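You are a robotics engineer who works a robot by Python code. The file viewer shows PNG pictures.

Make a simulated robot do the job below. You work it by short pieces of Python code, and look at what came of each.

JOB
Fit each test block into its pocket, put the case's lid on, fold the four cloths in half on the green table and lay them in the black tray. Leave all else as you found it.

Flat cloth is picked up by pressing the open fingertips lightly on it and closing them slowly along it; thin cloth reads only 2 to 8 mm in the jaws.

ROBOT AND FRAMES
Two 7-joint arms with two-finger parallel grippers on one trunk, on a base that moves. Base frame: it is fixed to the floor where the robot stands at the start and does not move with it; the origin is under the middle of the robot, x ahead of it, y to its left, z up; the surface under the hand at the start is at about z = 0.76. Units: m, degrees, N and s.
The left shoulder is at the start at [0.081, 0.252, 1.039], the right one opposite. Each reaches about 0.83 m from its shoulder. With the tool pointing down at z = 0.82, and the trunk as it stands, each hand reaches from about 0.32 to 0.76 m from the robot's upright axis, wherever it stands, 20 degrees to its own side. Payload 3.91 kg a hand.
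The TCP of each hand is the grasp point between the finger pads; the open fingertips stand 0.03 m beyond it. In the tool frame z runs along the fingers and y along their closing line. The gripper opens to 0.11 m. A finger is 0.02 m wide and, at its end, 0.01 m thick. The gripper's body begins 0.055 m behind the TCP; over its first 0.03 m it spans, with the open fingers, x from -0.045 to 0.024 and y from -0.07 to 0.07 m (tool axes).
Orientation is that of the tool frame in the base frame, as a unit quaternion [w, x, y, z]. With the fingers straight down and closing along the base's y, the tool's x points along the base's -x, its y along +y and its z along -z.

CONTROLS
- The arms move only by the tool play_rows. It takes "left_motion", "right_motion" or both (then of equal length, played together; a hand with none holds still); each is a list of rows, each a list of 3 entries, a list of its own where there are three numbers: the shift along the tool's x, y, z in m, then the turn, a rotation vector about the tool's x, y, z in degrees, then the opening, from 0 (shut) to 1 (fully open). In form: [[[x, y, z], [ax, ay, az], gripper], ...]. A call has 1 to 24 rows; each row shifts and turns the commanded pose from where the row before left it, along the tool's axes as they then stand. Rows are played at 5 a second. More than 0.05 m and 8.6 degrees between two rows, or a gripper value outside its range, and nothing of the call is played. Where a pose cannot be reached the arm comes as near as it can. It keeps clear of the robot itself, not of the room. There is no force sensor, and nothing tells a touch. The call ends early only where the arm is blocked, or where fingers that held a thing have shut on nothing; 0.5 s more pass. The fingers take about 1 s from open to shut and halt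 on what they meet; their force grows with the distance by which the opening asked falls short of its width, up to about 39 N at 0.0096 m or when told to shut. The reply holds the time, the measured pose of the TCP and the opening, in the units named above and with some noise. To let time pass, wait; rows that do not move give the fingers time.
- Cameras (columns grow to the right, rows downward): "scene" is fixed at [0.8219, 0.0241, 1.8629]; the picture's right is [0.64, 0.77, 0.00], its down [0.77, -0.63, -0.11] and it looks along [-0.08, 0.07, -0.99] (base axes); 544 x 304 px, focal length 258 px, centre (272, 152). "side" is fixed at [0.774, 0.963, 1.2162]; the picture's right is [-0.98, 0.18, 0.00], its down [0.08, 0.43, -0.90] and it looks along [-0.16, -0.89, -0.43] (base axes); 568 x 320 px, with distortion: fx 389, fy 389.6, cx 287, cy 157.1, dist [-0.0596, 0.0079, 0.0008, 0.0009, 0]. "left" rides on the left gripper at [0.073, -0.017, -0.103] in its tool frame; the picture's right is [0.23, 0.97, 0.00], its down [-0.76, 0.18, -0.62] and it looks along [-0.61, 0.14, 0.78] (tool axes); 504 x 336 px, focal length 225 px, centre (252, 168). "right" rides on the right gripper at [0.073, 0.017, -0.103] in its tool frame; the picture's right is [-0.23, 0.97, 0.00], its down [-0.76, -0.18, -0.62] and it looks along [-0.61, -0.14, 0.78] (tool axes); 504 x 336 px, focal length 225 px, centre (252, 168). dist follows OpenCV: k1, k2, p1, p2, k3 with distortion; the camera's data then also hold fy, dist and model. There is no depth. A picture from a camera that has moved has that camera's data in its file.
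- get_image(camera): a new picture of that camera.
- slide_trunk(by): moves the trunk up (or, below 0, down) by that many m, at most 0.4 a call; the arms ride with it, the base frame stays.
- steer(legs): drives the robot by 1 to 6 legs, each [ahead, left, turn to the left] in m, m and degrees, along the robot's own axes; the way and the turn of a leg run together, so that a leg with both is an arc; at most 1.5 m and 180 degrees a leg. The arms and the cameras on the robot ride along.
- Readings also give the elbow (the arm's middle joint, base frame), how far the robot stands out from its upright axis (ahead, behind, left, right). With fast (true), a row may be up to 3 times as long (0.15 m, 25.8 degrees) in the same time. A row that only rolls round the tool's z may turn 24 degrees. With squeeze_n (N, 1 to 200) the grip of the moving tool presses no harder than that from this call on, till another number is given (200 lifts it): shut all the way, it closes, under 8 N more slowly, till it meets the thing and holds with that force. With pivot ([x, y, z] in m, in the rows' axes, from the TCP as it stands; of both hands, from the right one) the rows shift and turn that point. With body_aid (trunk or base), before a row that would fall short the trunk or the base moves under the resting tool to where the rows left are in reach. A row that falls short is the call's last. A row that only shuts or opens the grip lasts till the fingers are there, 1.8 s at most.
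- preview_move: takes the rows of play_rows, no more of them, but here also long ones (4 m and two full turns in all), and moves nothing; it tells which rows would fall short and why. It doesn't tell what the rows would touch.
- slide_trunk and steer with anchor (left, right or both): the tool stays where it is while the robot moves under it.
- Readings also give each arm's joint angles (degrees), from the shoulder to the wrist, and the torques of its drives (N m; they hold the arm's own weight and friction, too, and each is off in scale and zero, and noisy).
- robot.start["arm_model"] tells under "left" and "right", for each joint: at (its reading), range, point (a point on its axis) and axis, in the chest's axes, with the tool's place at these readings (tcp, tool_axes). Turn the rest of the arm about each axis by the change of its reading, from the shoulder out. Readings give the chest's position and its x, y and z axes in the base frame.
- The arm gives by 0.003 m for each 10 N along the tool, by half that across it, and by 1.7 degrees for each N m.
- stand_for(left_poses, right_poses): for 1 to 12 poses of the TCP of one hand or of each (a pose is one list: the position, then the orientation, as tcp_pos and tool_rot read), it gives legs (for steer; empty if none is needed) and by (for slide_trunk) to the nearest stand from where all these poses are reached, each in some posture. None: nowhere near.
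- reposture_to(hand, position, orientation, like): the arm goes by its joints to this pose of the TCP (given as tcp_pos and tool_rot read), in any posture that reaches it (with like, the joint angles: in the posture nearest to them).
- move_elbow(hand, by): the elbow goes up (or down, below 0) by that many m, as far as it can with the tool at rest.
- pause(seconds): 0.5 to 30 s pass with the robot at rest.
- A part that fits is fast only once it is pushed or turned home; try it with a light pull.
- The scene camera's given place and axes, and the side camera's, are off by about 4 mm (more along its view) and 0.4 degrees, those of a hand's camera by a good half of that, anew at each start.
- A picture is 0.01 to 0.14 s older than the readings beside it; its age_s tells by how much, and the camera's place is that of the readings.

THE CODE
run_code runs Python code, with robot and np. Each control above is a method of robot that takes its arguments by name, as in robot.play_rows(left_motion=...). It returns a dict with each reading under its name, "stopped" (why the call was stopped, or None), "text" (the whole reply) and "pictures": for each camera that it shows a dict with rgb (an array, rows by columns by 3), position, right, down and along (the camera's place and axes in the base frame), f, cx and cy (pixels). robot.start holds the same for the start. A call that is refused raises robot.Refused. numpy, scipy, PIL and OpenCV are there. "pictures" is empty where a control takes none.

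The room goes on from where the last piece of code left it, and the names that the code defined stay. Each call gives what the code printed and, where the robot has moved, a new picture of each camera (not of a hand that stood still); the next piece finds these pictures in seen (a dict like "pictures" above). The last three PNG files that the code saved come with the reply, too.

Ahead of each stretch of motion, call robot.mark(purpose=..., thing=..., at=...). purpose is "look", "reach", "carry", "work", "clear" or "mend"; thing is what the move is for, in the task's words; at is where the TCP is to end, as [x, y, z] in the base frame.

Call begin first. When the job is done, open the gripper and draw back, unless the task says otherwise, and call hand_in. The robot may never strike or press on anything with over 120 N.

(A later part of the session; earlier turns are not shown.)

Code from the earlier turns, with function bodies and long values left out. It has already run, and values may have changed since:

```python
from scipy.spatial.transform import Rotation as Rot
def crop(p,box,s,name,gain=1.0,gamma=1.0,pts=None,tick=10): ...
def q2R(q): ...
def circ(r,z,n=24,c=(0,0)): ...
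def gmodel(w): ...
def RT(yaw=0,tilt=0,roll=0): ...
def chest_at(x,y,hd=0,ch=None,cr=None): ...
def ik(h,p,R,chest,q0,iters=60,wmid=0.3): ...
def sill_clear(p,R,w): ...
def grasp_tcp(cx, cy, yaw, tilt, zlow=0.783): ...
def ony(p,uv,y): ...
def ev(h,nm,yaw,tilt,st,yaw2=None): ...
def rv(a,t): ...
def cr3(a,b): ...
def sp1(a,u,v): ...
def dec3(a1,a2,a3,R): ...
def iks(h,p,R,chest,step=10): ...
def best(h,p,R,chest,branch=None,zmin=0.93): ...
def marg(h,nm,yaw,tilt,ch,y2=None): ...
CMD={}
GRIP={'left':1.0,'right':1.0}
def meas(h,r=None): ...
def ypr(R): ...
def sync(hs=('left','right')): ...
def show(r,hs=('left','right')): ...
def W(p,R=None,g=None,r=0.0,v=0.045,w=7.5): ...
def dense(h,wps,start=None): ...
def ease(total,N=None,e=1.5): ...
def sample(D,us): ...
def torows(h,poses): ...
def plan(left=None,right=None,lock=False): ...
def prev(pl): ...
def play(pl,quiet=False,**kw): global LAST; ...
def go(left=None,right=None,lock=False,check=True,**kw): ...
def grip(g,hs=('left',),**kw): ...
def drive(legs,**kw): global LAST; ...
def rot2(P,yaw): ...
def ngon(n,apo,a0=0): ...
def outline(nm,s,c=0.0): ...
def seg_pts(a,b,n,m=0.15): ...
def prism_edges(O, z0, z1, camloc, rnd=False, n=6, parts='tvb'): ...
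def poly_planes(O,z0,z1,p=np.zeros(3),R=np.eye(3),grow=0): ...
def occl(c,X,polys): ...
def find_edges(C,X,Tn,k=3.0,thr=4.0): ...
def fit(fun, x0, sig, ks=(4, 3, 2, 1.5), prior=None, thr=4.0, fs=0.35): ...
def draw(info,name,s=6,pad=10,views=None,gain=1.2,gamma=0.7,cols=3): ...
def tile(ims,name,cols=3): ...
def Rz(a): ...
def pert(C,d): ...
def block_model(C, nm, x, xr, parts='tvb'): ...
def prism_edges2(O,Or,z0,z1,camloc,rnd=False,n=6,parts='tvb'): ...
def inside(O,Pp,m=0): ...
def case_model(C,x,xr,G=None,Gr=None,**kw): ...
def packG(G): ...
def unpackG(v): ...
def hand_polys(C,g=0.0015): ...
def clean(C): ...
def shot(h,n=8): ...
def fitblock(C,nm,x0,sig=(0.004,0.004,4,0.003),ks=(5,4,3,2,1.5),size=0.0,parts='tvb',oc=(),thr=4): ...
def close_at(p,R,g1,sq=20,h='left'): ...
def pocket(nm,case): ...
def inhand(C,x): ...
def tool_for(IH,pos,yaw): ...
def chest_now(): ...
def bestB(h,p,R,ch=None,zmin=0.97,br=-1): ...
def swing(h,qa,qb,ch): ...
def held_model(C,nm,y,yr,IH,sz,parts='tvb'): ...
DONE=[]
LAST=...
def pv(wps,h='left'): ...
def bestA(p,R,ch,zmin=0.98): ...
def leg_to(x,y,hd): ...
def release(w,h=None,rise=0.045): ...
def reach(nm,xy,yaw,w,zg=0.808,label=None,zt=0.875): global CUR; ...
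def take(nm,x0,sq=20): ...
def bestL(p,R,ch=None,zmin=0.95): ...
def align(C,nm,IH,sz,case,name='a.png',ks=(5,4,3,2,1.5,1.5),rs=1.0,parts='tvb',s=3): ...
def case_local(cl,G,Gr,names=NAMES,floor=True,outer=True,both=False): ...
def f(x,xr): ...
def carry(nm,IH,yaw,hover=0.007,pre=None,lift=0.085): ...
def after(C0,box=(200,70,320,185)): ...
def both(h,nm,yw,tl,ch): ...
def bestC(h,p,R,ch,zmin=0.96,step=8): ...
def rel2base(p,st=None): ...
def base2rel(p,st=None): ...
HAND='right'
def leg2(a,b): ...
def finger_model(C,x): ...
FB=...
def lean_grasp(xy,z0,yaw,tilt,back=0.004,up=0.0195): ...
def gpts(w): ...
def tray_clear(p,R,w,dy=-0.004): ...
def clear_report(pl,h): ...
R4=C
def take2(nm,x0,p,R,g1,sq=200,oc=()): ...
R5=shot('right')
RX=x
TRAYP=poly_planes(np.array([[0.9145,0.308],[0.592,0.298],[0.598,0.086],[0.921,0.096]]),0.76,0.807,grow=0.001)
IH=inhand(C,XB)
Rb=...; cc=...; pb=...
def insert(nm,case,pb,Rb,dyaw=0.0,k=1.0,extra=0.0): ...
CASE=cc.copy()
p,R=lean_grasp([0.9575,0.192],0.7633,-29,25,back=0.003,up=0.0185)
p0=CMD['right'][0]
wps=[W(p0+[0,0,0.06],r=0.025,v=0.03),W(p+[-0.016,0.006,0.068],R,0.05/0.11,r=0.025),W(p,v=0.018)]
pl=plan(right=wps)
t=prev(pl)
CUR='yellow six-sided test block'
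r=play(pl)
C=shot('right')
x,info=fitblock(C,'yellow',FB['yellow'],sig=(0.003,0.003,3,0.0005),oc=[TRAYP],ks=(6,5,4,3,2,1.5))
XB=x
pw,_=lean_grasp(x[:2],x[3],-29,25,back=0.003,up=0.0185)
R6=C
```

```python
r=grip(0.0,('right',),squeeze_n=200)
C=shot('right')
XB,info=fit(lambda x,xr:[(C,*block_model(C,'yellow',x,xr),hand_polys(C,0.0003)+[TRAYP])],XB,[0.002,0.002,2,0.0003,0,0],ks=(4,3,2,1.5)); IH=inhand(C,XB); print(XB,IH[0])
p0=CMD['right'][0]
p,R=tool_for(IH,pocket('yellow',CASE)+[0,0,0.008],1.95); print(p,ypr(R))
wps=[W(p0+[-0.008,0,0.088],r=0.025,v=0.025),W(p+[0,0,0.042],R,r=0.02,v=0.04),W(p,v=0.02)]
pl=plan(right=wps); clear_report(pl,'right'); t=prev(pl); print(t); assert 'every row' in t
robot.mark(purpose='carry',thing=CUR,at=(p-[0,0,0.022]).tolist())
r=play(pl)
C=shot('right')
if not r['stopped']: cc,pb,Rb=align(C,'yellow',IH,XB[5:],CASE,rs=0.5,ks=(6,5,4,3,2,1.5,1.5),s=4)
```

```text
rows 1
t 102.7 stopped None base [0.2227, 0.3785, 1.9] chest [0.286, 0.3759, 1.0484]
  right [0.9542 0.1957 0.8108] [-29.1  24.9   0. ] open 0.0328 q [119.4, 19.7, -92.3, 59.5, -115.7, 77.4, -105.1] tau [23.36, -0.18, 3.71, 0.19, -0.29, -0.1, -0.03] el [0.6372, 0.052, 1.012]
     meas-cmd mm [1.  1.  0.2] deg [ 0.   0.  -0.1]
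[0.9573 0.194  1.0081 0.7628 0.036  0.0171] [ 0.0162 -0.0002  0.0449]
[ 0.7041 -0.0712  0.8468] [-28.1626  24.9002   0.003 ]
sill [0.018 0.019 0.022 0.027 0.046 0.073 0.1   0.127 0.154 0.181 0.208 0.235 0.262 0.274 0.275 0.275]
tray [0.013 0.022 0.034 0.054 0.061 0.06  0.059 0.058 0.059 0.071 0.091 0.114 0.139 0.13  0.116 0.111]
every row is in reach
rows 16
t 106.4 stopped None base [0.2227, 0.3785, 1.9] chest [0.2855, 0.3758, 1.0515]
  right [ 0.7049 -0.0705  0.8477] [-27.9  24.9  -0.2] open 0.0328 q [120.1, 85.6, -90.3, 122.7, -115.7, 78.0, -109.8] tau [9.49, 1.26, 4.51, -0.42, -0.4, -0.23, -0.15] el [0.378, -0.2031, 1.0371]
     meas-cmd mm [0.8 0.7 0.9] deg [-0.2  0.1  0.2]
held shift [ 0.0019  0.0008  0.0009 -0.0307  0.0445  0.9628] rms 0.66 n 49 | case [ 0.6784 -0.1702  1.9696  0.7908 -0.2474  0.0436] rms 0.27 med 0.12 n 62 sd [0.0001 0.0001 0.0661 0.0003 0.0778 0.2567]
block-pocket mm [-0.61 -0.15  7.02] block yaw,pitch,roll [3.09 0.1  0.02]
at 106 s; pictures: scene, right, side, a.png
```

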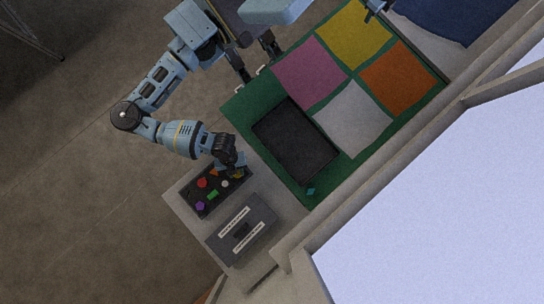

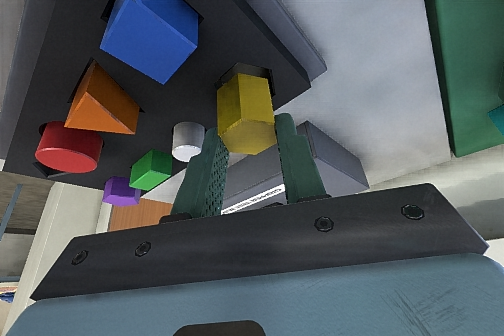

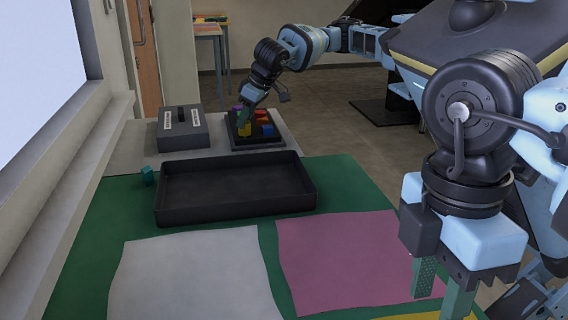

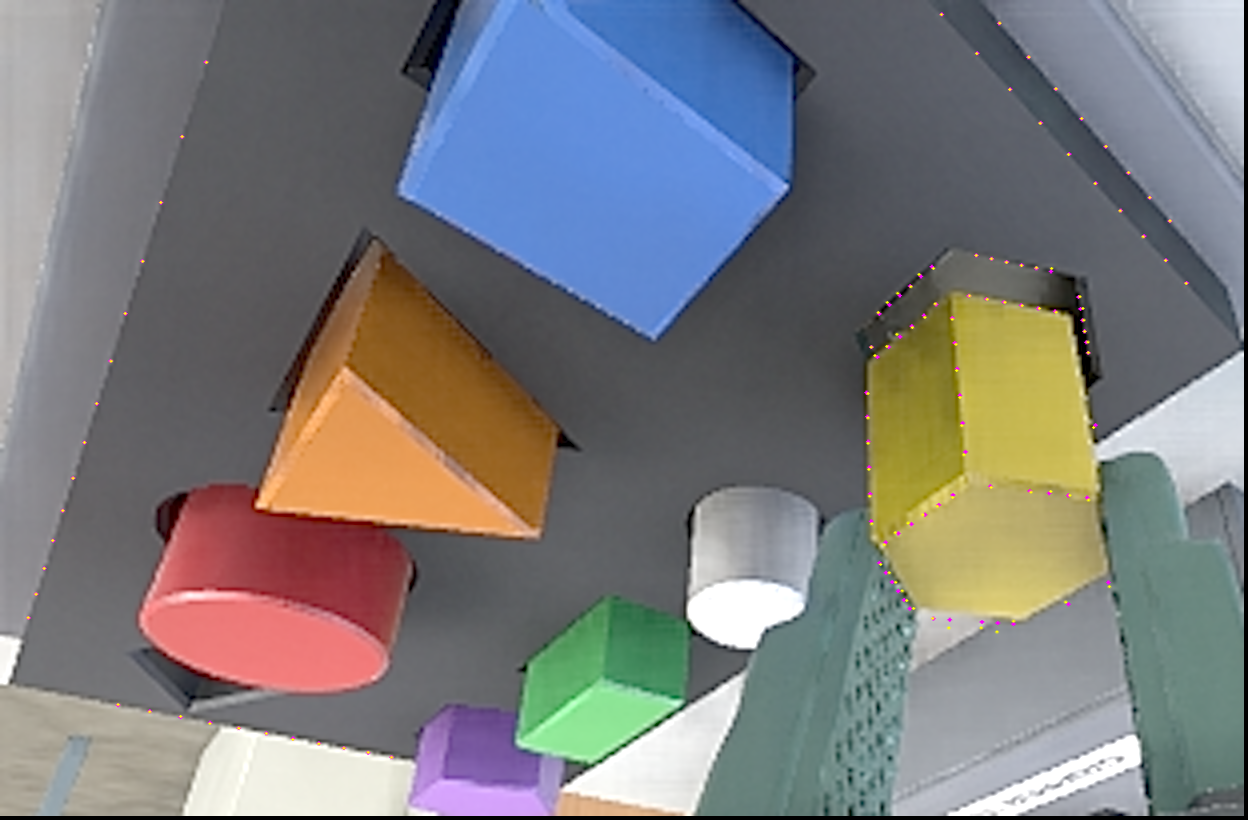

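```python
R7=C
sz=XB[5:]
y,i1=fit(lambda y,yr:[(C,*held_model(C,'yellow',y,yr,IH,sz)[:2],hand_polys(C,0.0))],[0.003,0,0.001,0,0,0],[0.003,0.0005,0.003,0.5,4,1],ks=(5,4,3,2,1.5,1.5),prior=np.zeros(6))
_,_,pb,Rb=held_model(C,'yellow',y,y,IH,sz); print(y,i1['rms'],i1['sd'],'in block frame',IH[1].T@y[:3])
print((pb-pocket('yellow',cc))*1000,Rot.from_matrix(Rb).as_euler('ZYX',degrees=True))
tile([crop(R6,(200,55,300,175),6,None,1.2,0.7),crop(C,(200,55,300,175),6,None,1.2,0.7)]+draw(i1,None,6,8),'a.png')
```

```text
[ 0.0008  0.0001  0.0047 -0.4061 -1.2701 -0.0563] 0.2542322469430491 [0.0002 0.0002 0.0004 0.3282 0.2644 0.4383] in block frame [ 0.0012 -0.0006 -0.0046]
[ 1.4224 -2.0209  3.9771] [ 2.0829 -1.1596 -0.6049]
at 106 s; pictures: a.png
```

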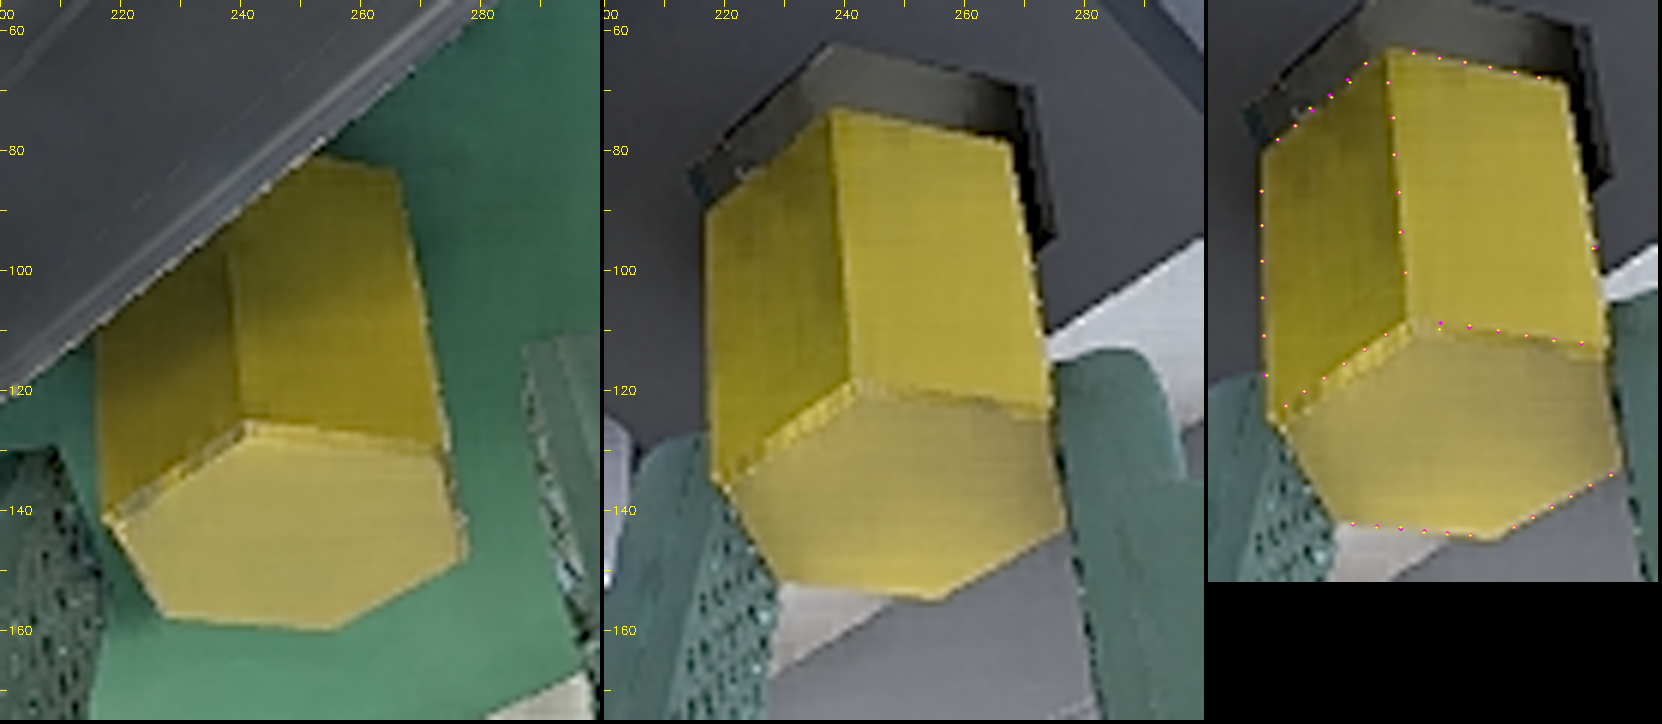

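```python
p,R=CMD['right']; d=pocket('yellow',cc)-pb
pn=p+np.r_[d[:2]*0.95,0]; dz=0.003+0.015
robot.mark(purpose='work',thing=CUR+' into its pocket',at=(pn-[0,0,dz]).tolist())
r=play({'right':[(pn-[0,0,z],R,0.0) for z in(0,0.001,0.005,0.0095,0.014,dz)]})
C1=after(C,(195,55,315,180))
```

```text
rows 6
t 107.9 stopped None base [0.2227, 0.3785, 1.9] chest [0.2856, 0.3757, 1.0515]
  right [ 0.7036 -0.0683  0.829 ] [-27.8  24.9  -0.3] open 0.0328 q [117.8, 85.4, -91.4, 122.8, -118.0, 75.8, -108.2] tau [9.24, 1.03, 4.77, -0.27, -0.4, -0.17, -0.01] el [0.379, -0.2019, 1.0338]
     meas-cmd mm [0.9 1.  0.2] deg [-0.2  0.1  0.3]
at 108 s; pictures: scene, right, side, a.png
```

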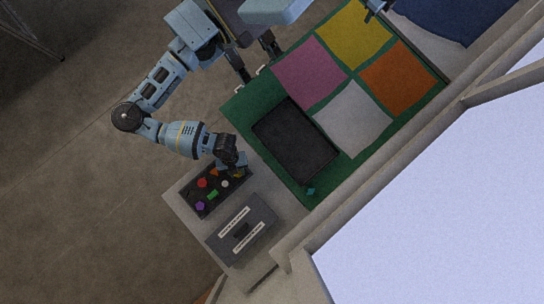

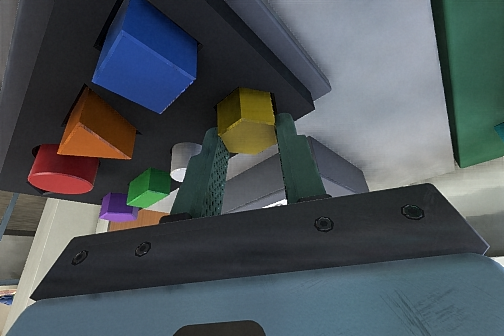

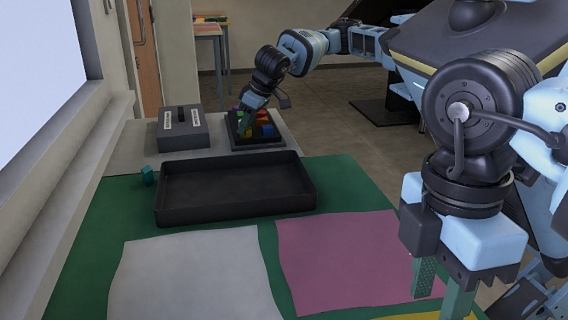

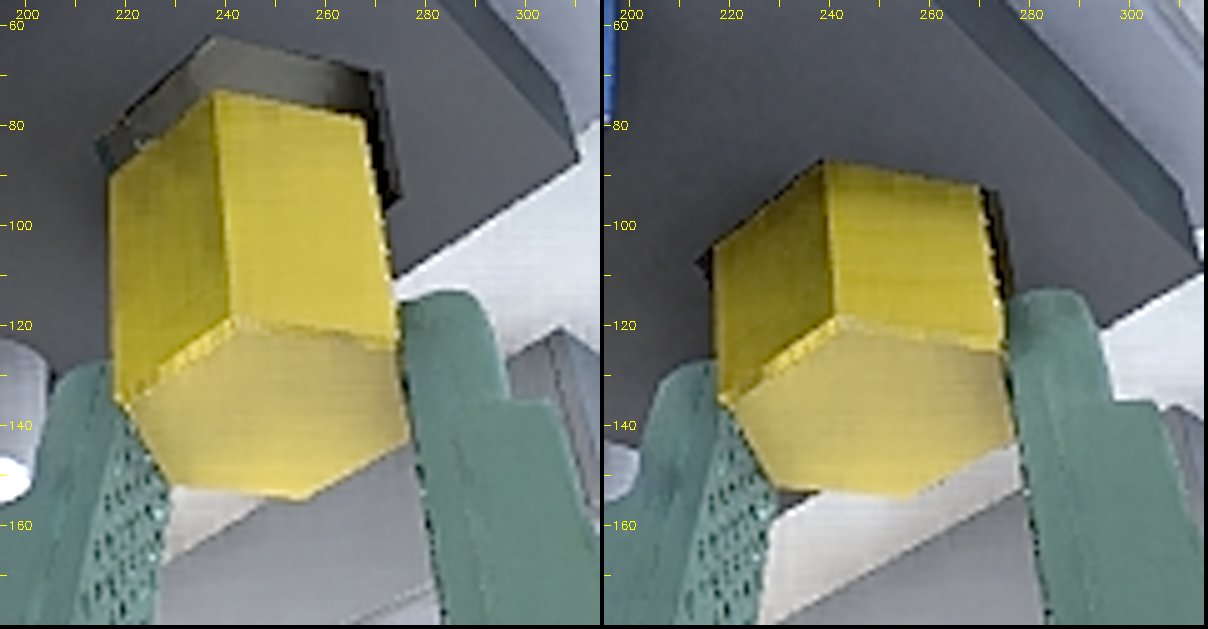

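```python
DONE.append('yellow')
x,info=fitblock([R4,R5,R6],'teal',FB['teal'],sig=(0.003,0.003,3,0.0005),oc=[TRAYP],ks=(4,3,2,1.5),size=0.0004); print(x,info['rms'],info['n'])
TX=x
ch=chest_now()
def bestR(p,R,flip=False):
    o=[s for s in iks('right',p,R,ch,4) if s[2][2]>0.96 and s[1][0]>60 and s[1][2]<-30 and ((s[1][5]<0) if flip else (s[1][5]>0 and s[1][4]<40))]
    return max(o,key=lambda s:s[0]) if o else (0,np.zeros(7),np.zeros(3))
for yw,y2,w,tls in[(-65,-58,0.036,(35,40,45,50,55)),(55,62,0.036,(30,35,40,45)),(-5,2,0.06,(15,22,30,40)),(-50,-58,0.044,(30,35,40))]:
    for tl in tls:
        p,R=lean_grasp(TX[:2],0.7628,yw,tl,back=0.001,up=0.0185); p2,R2_=lean_grasp(pocket('teal',CASE)[:2],0.778,y2,tl,back=0.001,up=0.0185)
        a=bestR(p,R,yw==55); b=bestR(p2,R2_,yw==55)
        print(yw,tl,'sill %.3f %.3f tray %.3f'%(sill_clear(p,R,w),sill_clear(p+[-0.004,0,0.03],R,w),tray_clear(p,R,w)),'pick',round(a[0]),a[1].round(0),'place',round(b[0]),b[1].round(0))
```

```text
[ 0.9547  0.1111 -4.4067  0.7635  0.0361  0.0136  0.0235] 0.5715802710683198 72
-65 35 sill 0.006 0.005 tray 0.000 pick 33 [ 126.   15. -114.   50. -108.   82.  -74.] place 32 [  70.  104.  -57.  112. -125.   61.  -92.]
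-65 40 sill 0.010 0.008 tray 0.000 pick 31 [ 125.   14. -114.   51. -113.   84.  -71.] place 30 [  68.  105.  -57.  114. -133.   60.  -85.]
-65 45 sill 0.014 0.011 tray 0.000 pick 29 [ 124.   13. -115.   52. -117.   86.  -68.] place 23 [  64.  105.  -57.  117. -141.   61.  -78.]
-65 50 sill 0.019 0.013 tray 0.000 pick 28 [ 125.   11. -119.   52. -119.   86.  -65.] place 14 [  71.  104.  -65.  119. -150.   65.  -74.]
-65 55 sill 0.025 0.016 tray 0.000 pick 26 [ 123.   10. -119.   52. -123.   89.  -63.] place 7 [  65.  104.  -62.  121. -157.   67.  -67.]
55 30 sill 0.013 0.012 tray 0.000 pick 52 [115.  37. -86.  54. 104. -62. -42.] place 35 [ 73.  93. -54.  67. 129. -78. -93.]
55 35 sill 0.018 0.017 tray 0.000 pick 55 [114.  40. -85.  57. 108. -57. -44.] place 34 [ 133.   92. -111.   63.  130.  -81.  -96.]
55 40 sill 0.024 0.021 tray 0.000 pick 57 [107.  42. -75.  59. 105. -57. -46.] place 25 [ 108.   91.  -90.   59.  139.  -82. -101.]
55 45 sill 0.029 0.025 tray 0.000 pick 55 [105.  43. -74.  60. 109. -53. -49.] place 0 [0. 0. 0. 0. 0. 0. 0.]
-5 15 sill 0.013 0.016 tray 0.029 pick 26 [ 124.   28. -101.   54.  -92.   69. -146.] place 2 [ 69. 102. -52.  90. -77.  59. 170.]
-5 22 sill 0.024 0.028 tray 0.025 pick 35 [ 127.   32. -108.   64.  -96.   60. -137.] place 7 [ 63. 108. -54.  94. -69.  45. 165.]
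-5 30 sill 0.038 0.042 tray 0.019 pick 44 [ 122.   37. -100.   74. -112.   59. -128.] place 13 [ 64. 111. -61.  98. -61.  32. 159.]
-5 40 sill 0.055 0.059 tray 0.012 pick 39 [ 125.   41. -107.   83. -125.   52. -113.] place 33 [ 64. 114. -68. 100. -38.  18. 136.]
-50 30 sill 0.013 0.012 tray 0.000 pick 38 [ 125.   23. -107.   59. -111.   77.  -86.] place 36 [  60.  105.  -48.  108. -115.   59.  -97.]
-50 35 sill 0.019 0.017 tray 0.000 pick 37 [ 125.   23. -108.   62. -117.   78.  -81.] place 32 [  70.  104.  -57.  112. -125.   61.  -92.]
-50 40 sill 0.024 0.022 tray 0.000 pick 35 [ 124.   23. -108.   65. -122.   80.  -77.] place 30 [  68.  105.  -57.  114. -133.   60.  -85.]
at 108 s; pictures: none, as the robot has not moved
```

```python
ch=chest_now()
for tl in(17,20,24):
    p2,R2_=lean_grasp(pocket('teal',CASE)[:2],0.778,-178,tl,back=0.005,up=0.0185); b=bestR(p2,R2_); print('half turn',tl,round(b[0]),b[1].round(0),b[2].round(2))
for st in [(0.18,0.24,0),(0.18,0.24,8),(0.18,0.2,5),(0.17,0.16,10),(0.17,0.2,15)]:
    ch=chest_at(*st); print(st,base2rel([0.477,0.069,0],st).round(3))
    for tl in(22,30):
        p,R=lean_grasp(TX[:2],0.7628,-4.5,tl,back=0.005,up=0.0185); p2,R2_=lean_grasp(pocket('teal',CASE)[:2],0.778,2,tl,back=0.005,up=0.0185)
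        a=bestR(p,R); b=bestR(p2,R2_); print('   ',tl,'pick',round(a[0]),a[1].round(0),'place',round(b[0]),b[1].round(0))
    for tl in(0,20):
        Rl=RT(-85,tl); a=bestR(np.array([0.893,-0.193,0.822])-Rl[:,2]*0.02,Rl); b=bestR(np.array([0.677,-0.167,0.84])-Rl[:,2]*0.02,RT(-88,tl)); print('    lid',tl,round(a[0]),a[1].round(0),round(b[0]),b[1].round(0))
ch=chest_now()
for tl in(10,20,25,30):
    Rl=RT(-85,tl); a=bestR(np.array([0.893,-0.193,0.822])-Rl[:,2]*0.02,Rl); b=bestR(np.array([0.677,-0.167,0.84])-Rl[:,2]*0.02,RT(-88,tl)); print('here lid',tl,round(a[0]),a[1].round(0),round(b[0]),b[1].round(0))
```

```text
half turn 17 19 [ 148.   78. -128.   70.  -84.   96.  -11.] [ 0.41 -0.19  1.06]
half turn 20 17 [ 142.   76. -122.   66.  -84.   98.  -12.] [ 0.43 -0.19  1.06]
half turn 24 15 [ 142.   73. -126.   62.  -82.  100.  -13.] [ 0.44 -0.18  1.06]
(0.18, 0.24, 0) [ 0.297 -0.171  0.   ]
    22 pick 25 [ 118.    2.  -88.   28. -106.   67. -146.] place 12 [  72.   94.  -47.  112.  -98.   60. -160.]
    30 pick 33 [ 117.   10.  -90.   48. -116.   63. -132.] place 16 [  61.  101.  -43.  116. -101.   43. -156.]
    lid 0 0 [0. 0. 0. 0. 0. 0. 0.] 29 [ 138.   68. -106.  103.  -86.   86.  -59.]
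    lid 20 23 [ 121.   22.  -85.   25. -115.   89.  -92.] 22 [ 148.   59. -122.  108.  -96.   90.  -46.]
(0.18, 0.24, 8) [ 0.27  -0.211  0.   ]
    22 pick 41 [ 125.   21. -106.   53.  -96.   63. -131.] place 10 [  75.  110.  -62.  115.  -91.   47. -162.]
    30 pick 48 [ 119.   27.  -95.   64. -116.   65. -122.] place 15 [  66.  116.  -61.  119.  -95.   29. -157.]
    lid 0 31 [ 130.   40. -116.   33.  -69.   83.  -97.] 24 [132.  83. -97. 109. -89.  91. -58.]
    lid 20 32 [ 132.   42. -114.   49.  -93.   83.  -79.] 17 [ 146.   75. -116.  115. -101.   98.  -46.]
(0.18, 0.2, 5) [ 0.284 -0.156  0.   ]
    22 pick 32 [ 118.    9.  -89.   40. -109.   70. -136.] place 20 [  70.  103.  -51.  120.  -99.   53. -152.]
    30 pick 38 [ 117.   15.  -90.   54. -118.   66. -125.] place 20 [  60.  110.  -50.  124. -106.   36. -143.]
    lid 0 31 [ 130.   33. -116.   33.  -68.   83.  -93.] 27 [ 143.   73. -111.  110.  -86.   86.  -51.]
    lid 20 31 [ 131.   33. -113.   46.  -92.   84.  -77.] 20 [ 146.   64. -118.  114.  -97.   95.  -39.]
(0.17, 0.16, 10) [ 0.287 -0.143  0.   ]
    22 pick 35 [ 118.   12.  -89.   41. -110.   71. -133.] place 18 [ 133.  105. -105.  126. -107.   68. -148.]
    30 pick 40 [ 117.   17.  -90.   55. -119.   68. -121.] place 14 [ 127.  109. -103.  130. -114.   58. -145.]
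    lid 0 33 [ 132.   42. -114.   46.  -73.   82.  -84.] 26 [ 134.   77. -100.  114.  -88.   89.  -45.]
    lid 20 30 [ 133.   38. -115.   54.  -92.   85.  -70.] 19 [ 149.   66. -120.  118.  -95.   96.  -33.]
(0.17, 0.2, 15) [ 0.263 -0.206  0.   ]
    22 pick 46 [ 122.   29.  -98.   59. -105.   68. -126.] place 17 [  68.  121.  -64.  122.  -90.   36. -155.]
    30 pick 48 [ 122.   33.  -99.   69. -115.   65. -116.] place 18 [  65.  125.  -68.  126. -103.   21. -144.]
    lid 0 32 [ 132.   54. -110.   50.  -78.   83.  -86.] 24 [100.  91. -64. 115. -89.  91. -53.]
    lid 20 29 [ 136.   51. -118.   60.  -93.   84.  -72.] 12 [ 140.   83. -108.  120. -102.  103.  -41.]
here lid 10 0 [0. 0. 0. 0. 0. 0. 0.] 21 [122.  86. -88. 103. -99.  94. -73.]
here lid 20 35 [ 128.   42. -111.   37.  -93.   79.  -97.] 18 [ 128.   85.  -95.  108. -108.   97.  -67.]
here lid 25 35 [ 129.   43. -112.   42.  -99.   79.  -91.] 17 [ 153.   82. -124.  110. -110.   96.  -63.]
here lid 30 34 [ 127.   44. -108.   46. -108.   81.  -87.] 17 [ 151.   81. -123.  112. -115.   98.  -60.]
at 108 s; pictures: none, as the robot has not moved
```

```python
release(0.043)
ST=(0.173,0.195,5.0); hd=LAST['robot x, y, heading'][2]
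pr=rel2base(base2rel([0.83,0.105,0.895],ST)); print(pr)
p0=CMD['right'][0]
CUR='teal rhombus test block'
robot.mark(purpose='reach',thing=CUR,at=[0.95,0.11,0.811])
r=go(right=[W(p0+[0,0,0.06],r=0.025,v=0.03),W(pr,RT(-4.5-ST[2]+hd,24),0.066/0.11)])
r=drive([leg_to(*ST)])
R8=shot('right')
x,info=fitblock(R8,'teal',TX,sig=(0.004,0.004,3,0.001),oc=[TRAYP],ks=(5,4,3,2,1.5)); print(x,info['rms'],info['n']); draw(info,'a.png',8,25)
```

```text
[0.8739 0.2531 0.895 ]
rows 12
t 111.5 stopped None base [0.2226, 0.3785, 1.9] chest [0.2857, 0.3758, 1.0504]
  right [0.8742 0.2546 0.8957] [-7.4 23.7 -0.1] open 0.0658 q [127.1, 27.3, -90.0, 86.5, -109.1, 83.3, -110.4] tau [21.47, -0.16, 5.26, -0.9, -0.25, -0.17, -0.15] el [0.6239, 0.01, 1.0579]
     meas-cmd mm [0.3 1.5 0.7] deg [-0.   0.3  0.2]
t 114.0 stopped None base [0.1715, 0.1922, 5.0] chest [0.2367, 0.1962, 1.0501]
  left [0.5156 0.5539 0.9395] [ 5. -0.  0.] open 0.0398 q [-33.2, 103.5, 83.5, 132.0, 104.9, -98.3, 56.4] tau [9.24, 3.69, 6.02, -1.72, -0.02, -0.09, -0.06] el [0.304, 0.773, 1.0781]
     meas-cmd mm [0. 0. 0.] deg [0. 0. 0.]
  right [0.8304 0.103  0.8955] [-4.6 23.7  0. ] open 0.0658 q [127.2, 27.4, -90.0, 86.5, -109.1, 83.3, -110.5] tau [21.05, -0.64, 4.98, -0.87, -0.3, -0.09, -0.07] el [0.5918, -0.153, 1.0581]
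     meas-cmd mm [0. 0. 0.] deg [0. 0. 0.]
[ 0.9545  0.1108 -4.1547  0.7638  0.0361  0.0136  0.0235] 0.2580785609517902 32
at 114 s; pictures: scene, right, left, side, a.png
```

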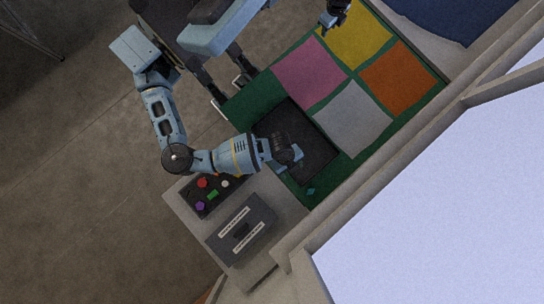

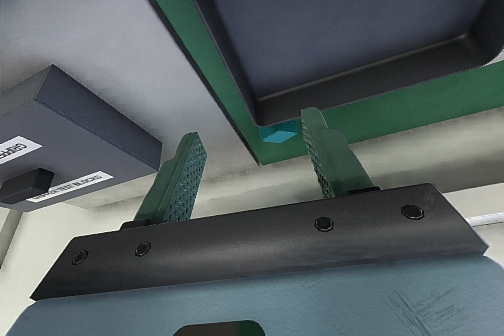

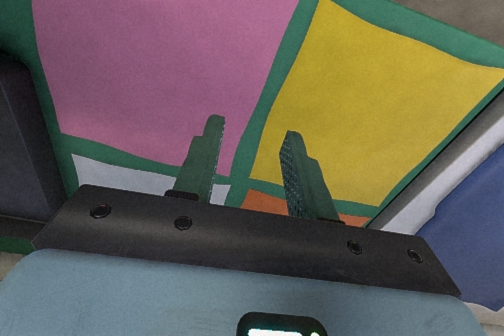

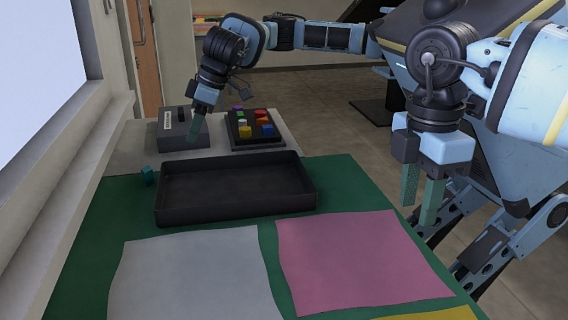

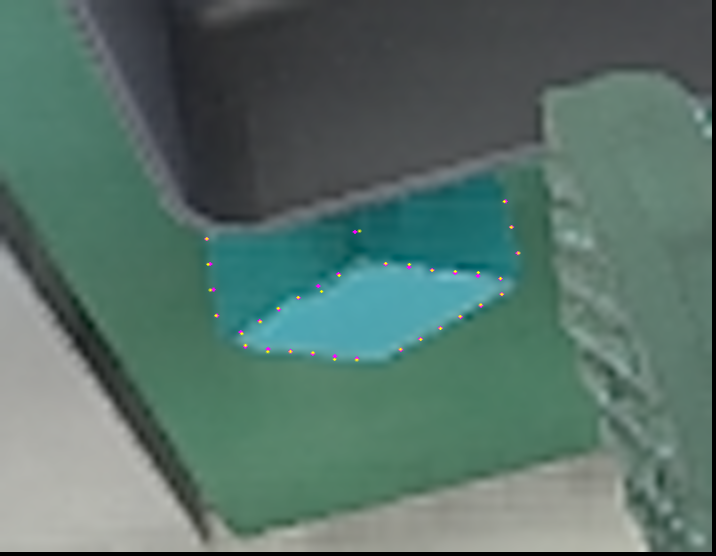

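```python
TX=x
p,R=lean_grasp(TX[:2],0.7632,-4.2,24,back=0.005,up=0.018)
wps=[W(p+[-0.014,0,0.062],R,r=0.028),W(p,v=0.018)]
pl=plan(right=wps); clear_report(pl,'right'); t=prev(pl); print(p,t); assert 'every row' in t
r=play(pl)
C=shot('right')
x,info=fitblock(C,'teal',TX,sig=(0.003,0.003,3,0.0005),oc=[TRAYP],ks=(6,5,4,3,2,1.5),size=0.0002); print(x,info['rms'],info['n'],'in hand',inhand(C,x)[0]); draw(info,'a.png',6,30); XB=x
pw,_=lean_grasp(x[:2],x[3],x[2],24,back=0.005,up=0.018); print('want shift',pw-C['tcp'],x[2]-ypr(C['Rt'])[0])
R9=C
```

```text
sill [0.133 0.099 0.066 0.046 0.04  0.036 0.033 0.032]
tray [0.06  0.052 0.038 0.03  0.026 0.023 0.02  0.019]
[0.9479 0.1116 0.8101] every row is in reach
rows 8
t 116.0 stopped None base [0.1714, 0.1919, 5.0] chest [0.2365, 0.1962, 1.0501]
  right [0.9475 0.1121 0.8103] [-4.  24.2 -0.1] open 0.0658 q [118.5, 7.8, -90.5, 39.6, -109.1, 67.6, -135.3] tau [24.49, 0.46, 2.8, -0.31, -0.32, -0.2, 0.0] el [0.6071, -0.0409, 1.0089]
     meas-cmd mm [-0.4  0.5  0.2] deg [-0.1 -0.1  0.2]
[ 0.9514  0.112  -3.3333  0.7636  0.0361  0.0138  0.0233] 0.2041491465019869 28 in hand [0.0155 0.0001 0.0439]
want shift [-0.0027  0.0004  0.0005] 0.6726598911180313
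at 116 s; pictures: scene, right, side, a.png
```

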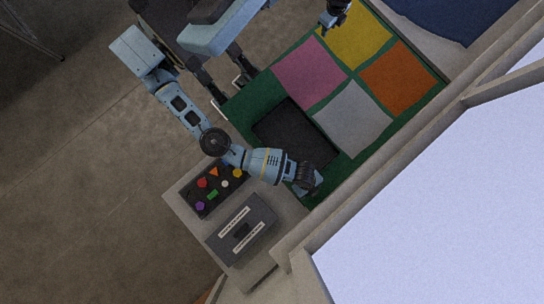

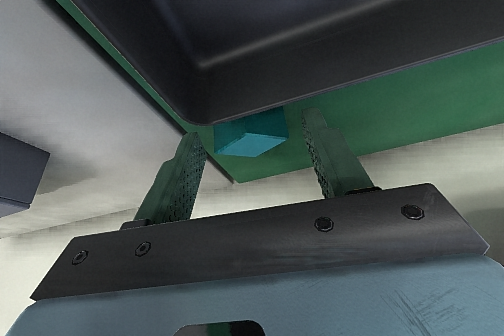

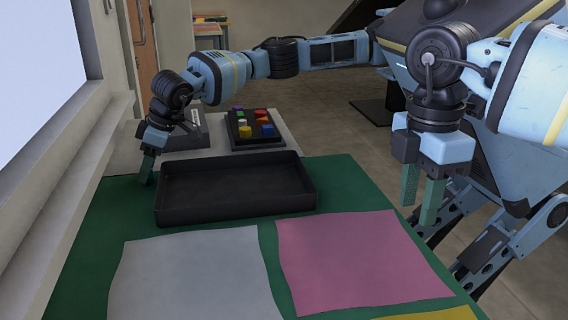

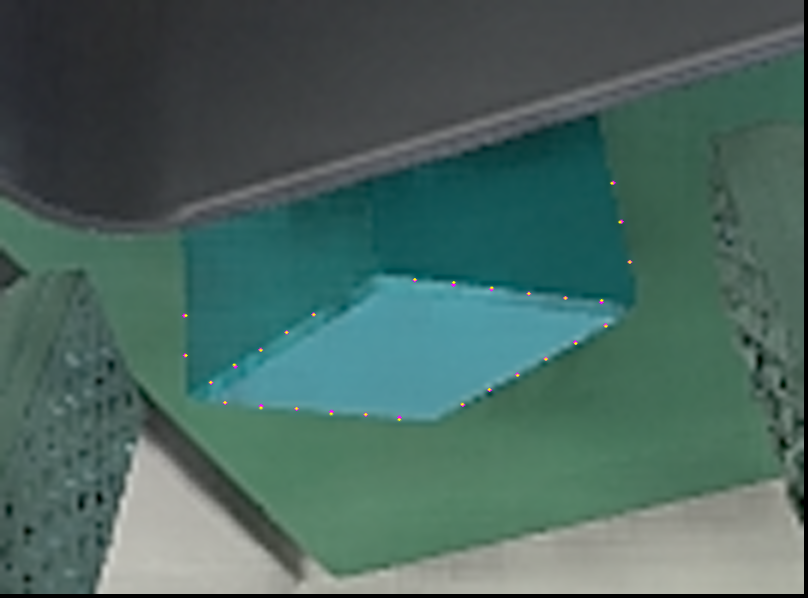

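```python
p,R=CMD['right']
XB,IH=take2('teal',XB,p+[-0.0022,0.0004,0],Rz(0.5)@R,0.056/0.11,oc=[TRAYP])
print(ypr(q2R(LAST['right_tool_rot'])))
R10=shot('right')
```

```text
rows 2
t 117.0 stopped None base [0.1714, 0.192, 5.0] chest [0.2365, 0.1962, 1.0501]
  right [0.9458 0.112  0.8102] [-3.5 24.1  0.1] open 0.0456 q [118.6, 8.6, -90.5, 41.0, -109.1, 67.6, -135.1] tau [24.23, -0.42, 3.32, -0.65, -0.23, -0.22, -0.05] el [0.6072, -0.045, 1.009]
     meas-cmd mm [ 0.1 -0.   0.1] deg [ 0.  -0.1  0.2]
block [ 0.9507  0.1118 -3.1255  0.7636  0.0361  0.0138  0.0233] rms 0.15 24 in hand [0.0143 0.0001 0.0442]
[-3.5248 24.1241  0.0504]
at 117 s; pictures: scene, right, side, b.png
```

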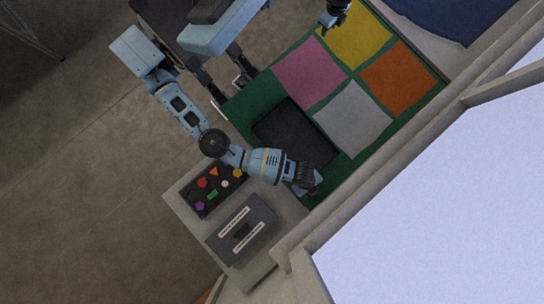

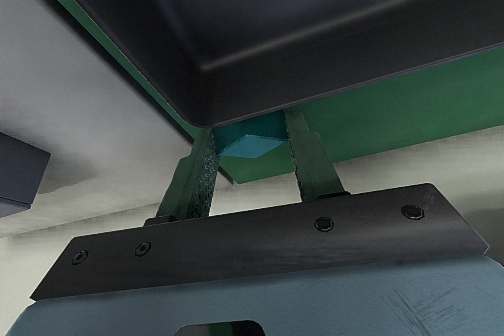

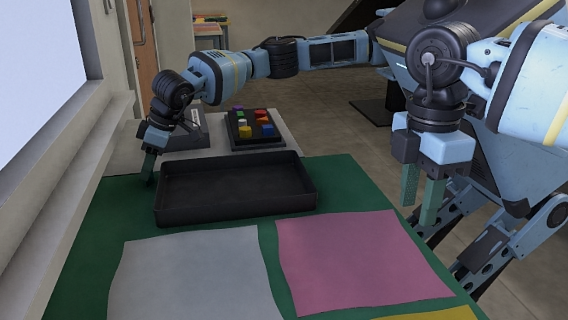

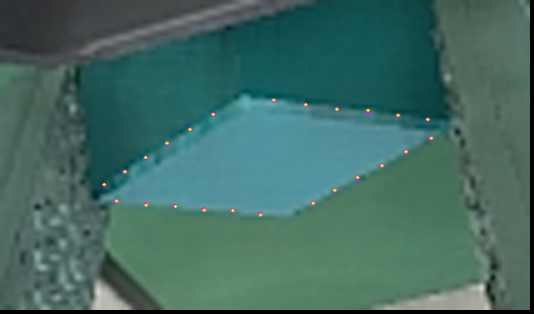

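```python
CASE=np.array([0.678,-0.171,1.95,0.791])
p0=CMD['right'][0]
p,R=tool_for(IH,pocket('teal',CASE)+[0,0,0.011],1.95); print(p,ypr(R))
wps=[W(p0+[-0.006,0,0.085],r=0.025,v=0.022),W(p+[0,0,0.04],R,r=0.018,v=0.038),W(p,v=0.02)]
pl=plan(right=wps); clear_report(pl,'right'); t=prev(pl); print(t); assert 'every row' in t
robot.mark(purpose='carry',thing=CUR,at=(p-[0,0,0.025]).tolist())
r=play(pl)
C=shot('right')
if not r['stopped']: cc,pb,Rb=align(C,'teal',IH,XB[5:],CASE,rs=0.7,ks=(8,6,5,4,3,2,1.5,1.5),s=4)
tile([crop(c_,(195,55,315,175),5,None,1.4,0.7) for c_ in(R10,C)],'b.png')
```

```text
[ 0.6435 -0.2706  0.8482] [ 1.5406 24.1343 -0.0203]
sill [0.035 0.036 0.039 0.044 0.053 0.077 0.1   0.124 0.148 0.172 0.196 0.219 0.243 0.267 0.291 0.315 0.339 0.351 0.351 0.351]
tray [0.017 0.024 0.032 0.048 0.059 0.058 0.066 0.083 0.106 0.131 0.157 0.184 0.211 0.235 0.26  0.286 0.312 0.319 0.314 0.312]
every row is in reach
rows 20
t 121.4 stopped None base [0.1714, 0.1919, 5.0] chest [0.2368, 0.1964, 1.0491]
  right [ 0.6433 -0.2703  0.8492] [ 1.3 24.1 -0.2] open 0.0456 q [122.3, 99.0, -91.7, 121.7, -102.9, 65.9, -151.0] tau [5.98, 0.69, 5.2, -0.35, -0.21, -0.27, -0.02] el [0.28, -0.387, 1.038]
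     meas-cmd mm [-0.2  0.3  1. ] deg [-0.1  0.  -0.3]
held shift [-0.0007 -0.0004  0.0012 -0.1894  3.0322 -0.6877] rms 0.42 n 46 | case [ 0.677  -0.1724  2.1273  0.7915  0.0174  0.4553] rms 0.26 med 0.14 n 41 sd [0.0006 0.0002 0.2632 0.0006 0.2309 0.3067]
block-pocket mm [ 1.57  1.55 10.34] block yaw,pitch,roll [ 1.03  2.58 -0.26]
at 121 s; pictures: scene, right, side, a.png, b.png
```

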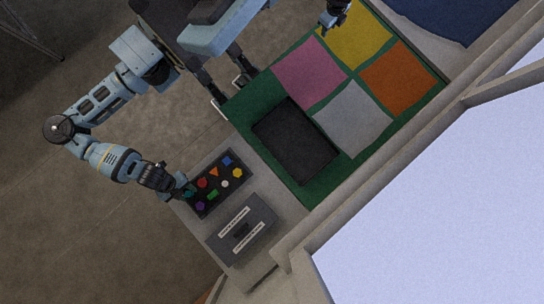

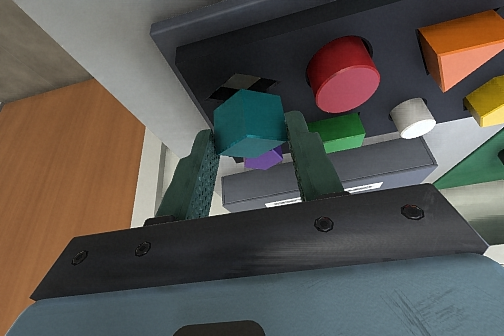

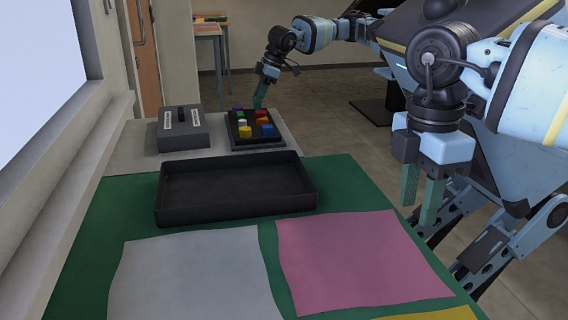

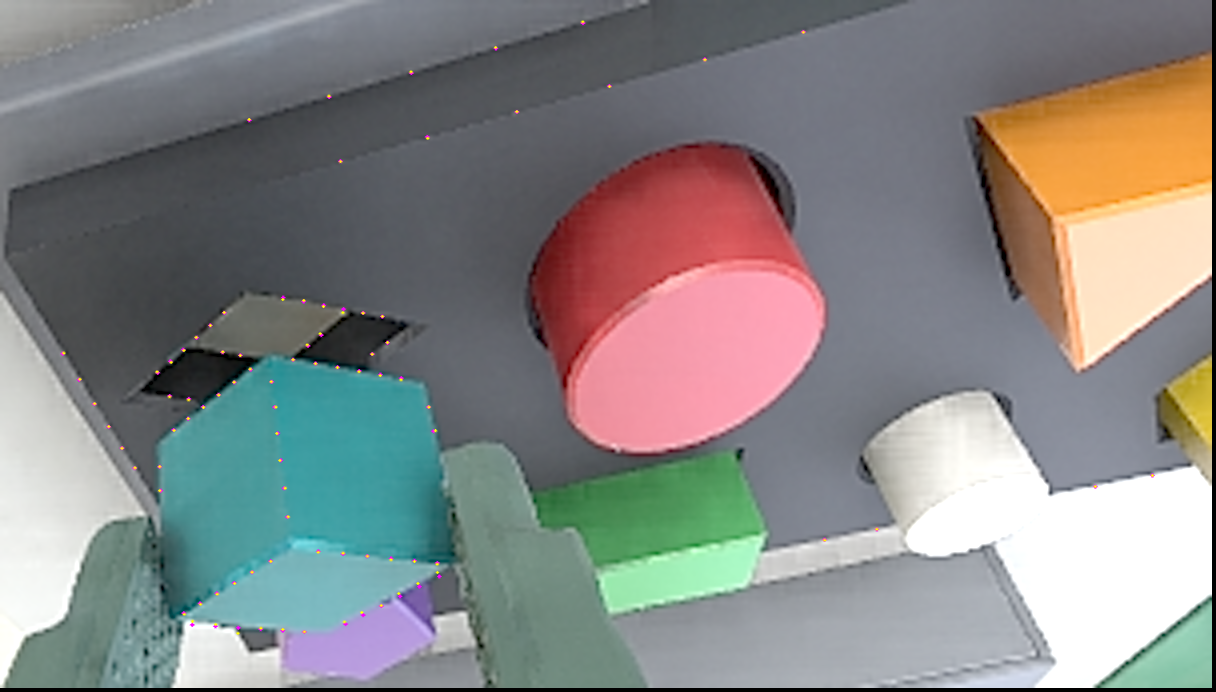

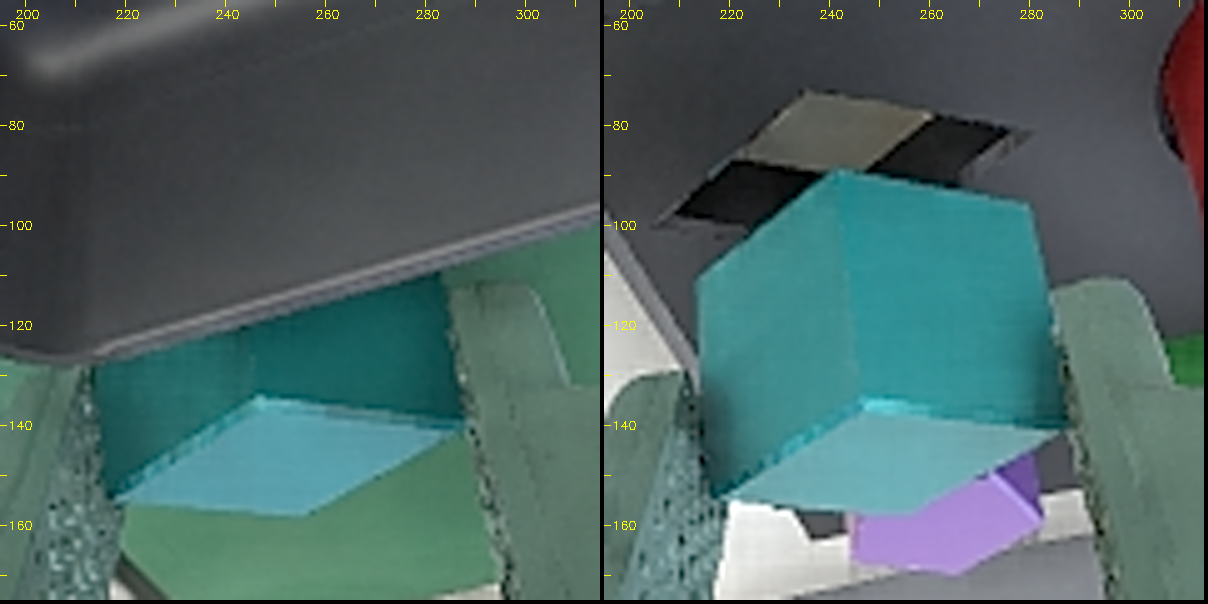

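```python
def held2(C,nm,y,yr,IH,sz,c=0.001):
    def pose(y):
        Rb=C['Rt']@IH[1]@Rot.from_rotvec(np.radians(y[3:6])).as_matrix(); return C['tcp']+C['Rt']@(IH[0]+y[:3]),Rb
    pb,Rb=pose(y); pr,Rr=pose(yr); cl=Rr.T@(C['position']-pr); O=outline(nm,sz); Oi=outline(nm,sz,-c)
    X,Tn=prism_edges2(O,O,0,0.036,cl,False,parts='vb'); X=[X];Tn=[Tn]
    for i in range(len(O)):
        j=(i+1)%len(O); d=O[j]-O[i]; n=np.array([d[1],-d[0]])/np.linalg.norm(d); v=cl-np.r_[(O[i]+O[j])/2,0.036]
        if v[:2]@n>0 or v@np.r_[n,1]>0.01: a,b=np.r_[O[i],0.036],np.r_[O[j],0.036]
        else: a,b=np.r_[Oi[i],0.036+c],np.r_[Oi[j],0.036+c]
        p_,t_=seg_pts(a,b,8); X.append(p_);Tn.append(t_)
    return np.vstack(X)@Rb.T+pb,np.vstack(Tn)@Rb.T,pb,Rb
ims=[]
for C_ in(R10,C):
    y,i1=fit(lambda y,yr:[(C_,*held2(C_,'teal',y,yr,IH,XB[5:])[:2],hand_polys(C_,0.0)+([TRAYP] if C_ is R10 else []))],np.zeros(6),[0.002,0.0005,0.002,0.5,2.5 if C_ is C else 0.2,2],ks=(3,2,1.2,1.0,1.0))
    _,_,pb,Rb=held2(C_,'teal',y,y,IH,XB[5:]); print(y,i1['rms'],i1['sd']); print((pb-pocket('teal',cc))*1000,Rot.from_matrix(Rb).as_euler('ZYX',degrees=True)); ims+=draw(i1,None,8,8)
tile(ims,'a.png')
```

```text
[-0.0005 -0.0002  0.001  -0.0221  0.0291 -0.0543] 0.1492285847237958 [0.0006 0.0003 0.0009 0.3896 0.2012 0.8535]
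[303.7123 383.522  -28.6036] [-3.1798  0.0291 -0.0222]
[-0.0012 -0.0006  0.0029 -0.0992  4.0947 -0.6406] 0.3825982092554399 [0.0002 0.0002 0.0005 0.3177 0.4279 0.5317]
[2.6572 1.381  9.0252] [ 1.0778  4.0976 -0.1457]
at 121 s; pictures: a.png
```

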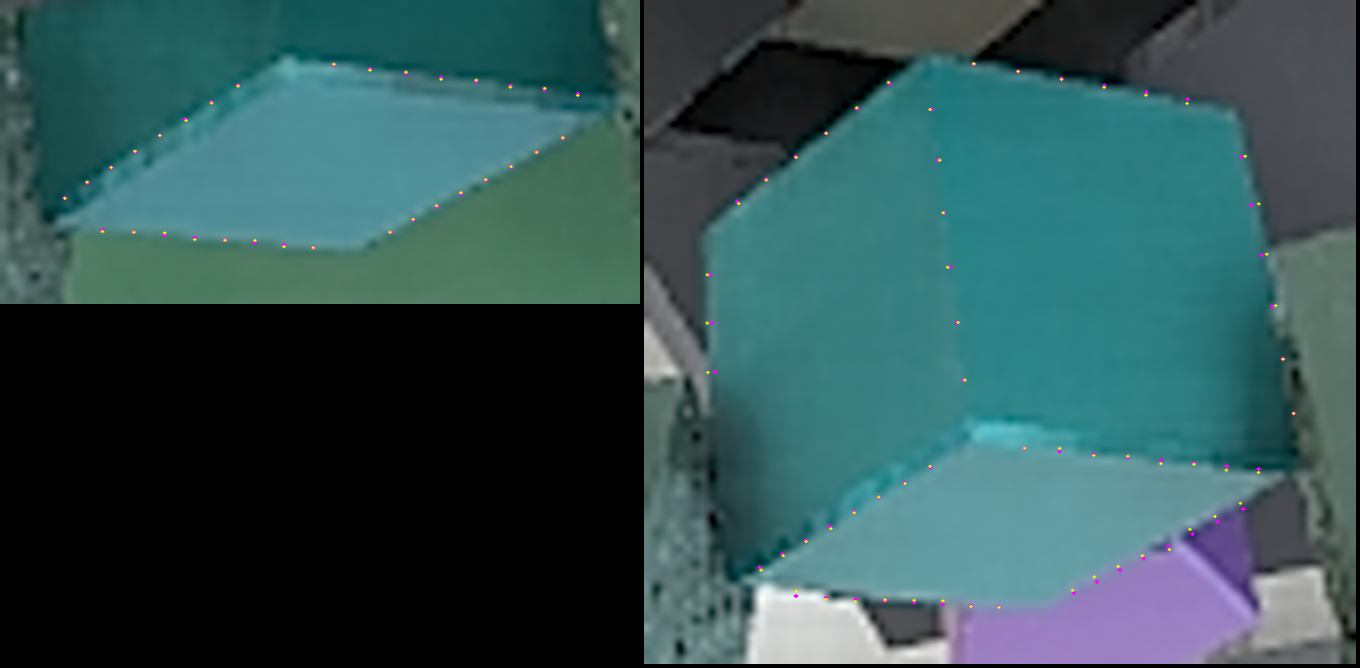

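```python
def held3(C,nm,y,yr,IH,sz,c=0.001):
    def pose(y):
        Rb=C['Rt']@IH[1]@Rot.from_rotvec(np.radians(y[3:6])).as_matrix(); return C['tcp']+C['Rt']@(IH[0]+y[:3]),Rb
    pb,Rb=pose(y); pr,Rr=pose(yr); cl=Rr.T@(C['position']-pr); O=outline(nm,sz); Oi=outline(nm,sz,-c)
    X,Tn=prism_edges2(O,O,0,0.036,cl,False,parts='vb'); X=[X];Tn=[Tn]
    for i in range(len(O)):
        j=(i+1)%len(O); p_,t_=seg_pts(np.r_[Oi[i],0.036+c],np.r_[Oi[j],0.036+c],8); X.append(p_);Tn.append(t_)
    return np.vstack(X)@Rb.T+pb,np.vstack(Tn)@Rb.T,pb,Rb
y,i1=fit(lambda y,yr:[(C,*held3(C,'teal',y,yr,IH,XB[5:])[:2],hand_polys(C,0.0))],np.zeros(6),[0.002,0.0005,0.002,0.5,2.5,2],ks=(3,2,1.2,1.0,1.0))
_,_,pb,Rb=held3(C,'teal',y,y,IH,XB[5:]); print(y,i1['rms'],i1['sd']); print((pb-pocket('teal',cc))*1000,Rot.from_matrix(Rb).as_euler('ZYX',degrees=True)); draw(i1,'a.png',8,8)
```

```text
[-0.0012 -0.0004  0.0017 -0.2881 -0.3365 -0.8906] 0.22733206769330186 [0.0002 0.0002 0.0005 0.2927 0.3772 0.4329]
[ 2.2031  1.5319 10.106 ] [ 0.8351 -0.3354 -0.3088]
at 121 s; pictures: a.png
```

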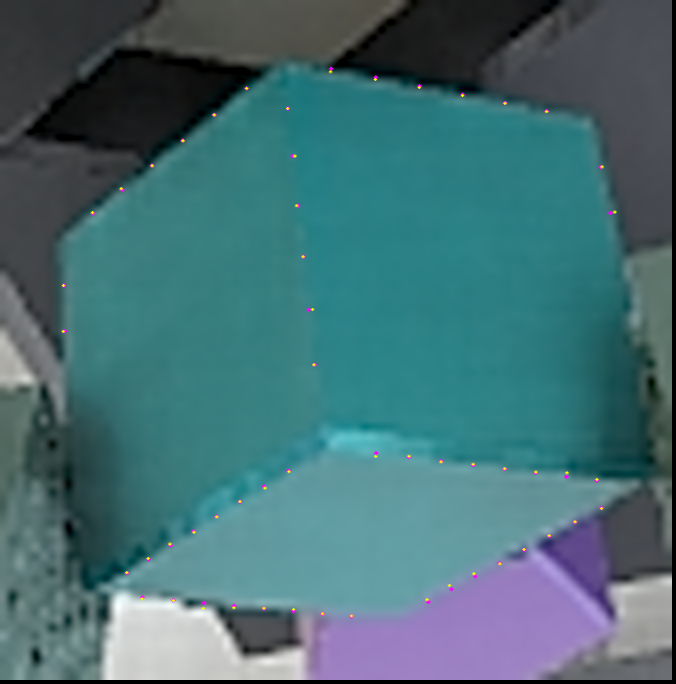

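```python
pb2=pb+[-0.0005,0,0.0003]
r=insert('teal',cc,pb2,Rb,dyaw=0.9,k=1.0)
C1=after(C,(195,55,315,180))
```

```text
rows 6
t 122.9 stopped None base [0.1714, 0.1919, 5.0] chest [0.2368, 0.1964, 1.0491]
  right [ 0.6417 -0.2721  0.8241] [ 2.4 24.1 -0. ] open 0.0456 q [119.6, 99.1, -93.9, 121.2, -104.9, 61.3, -151.7] tau [6.47, 1.08, 5.03, -0.35, -0.19, -0.3, -0.05] el [0.2788, -0.3868, 1.038]
     meas-cmd mm [-0.1  0.2  0.3] deg [-0.   0.  -0.1]
at 123 s; pictures: scene, right, side, a.png
```

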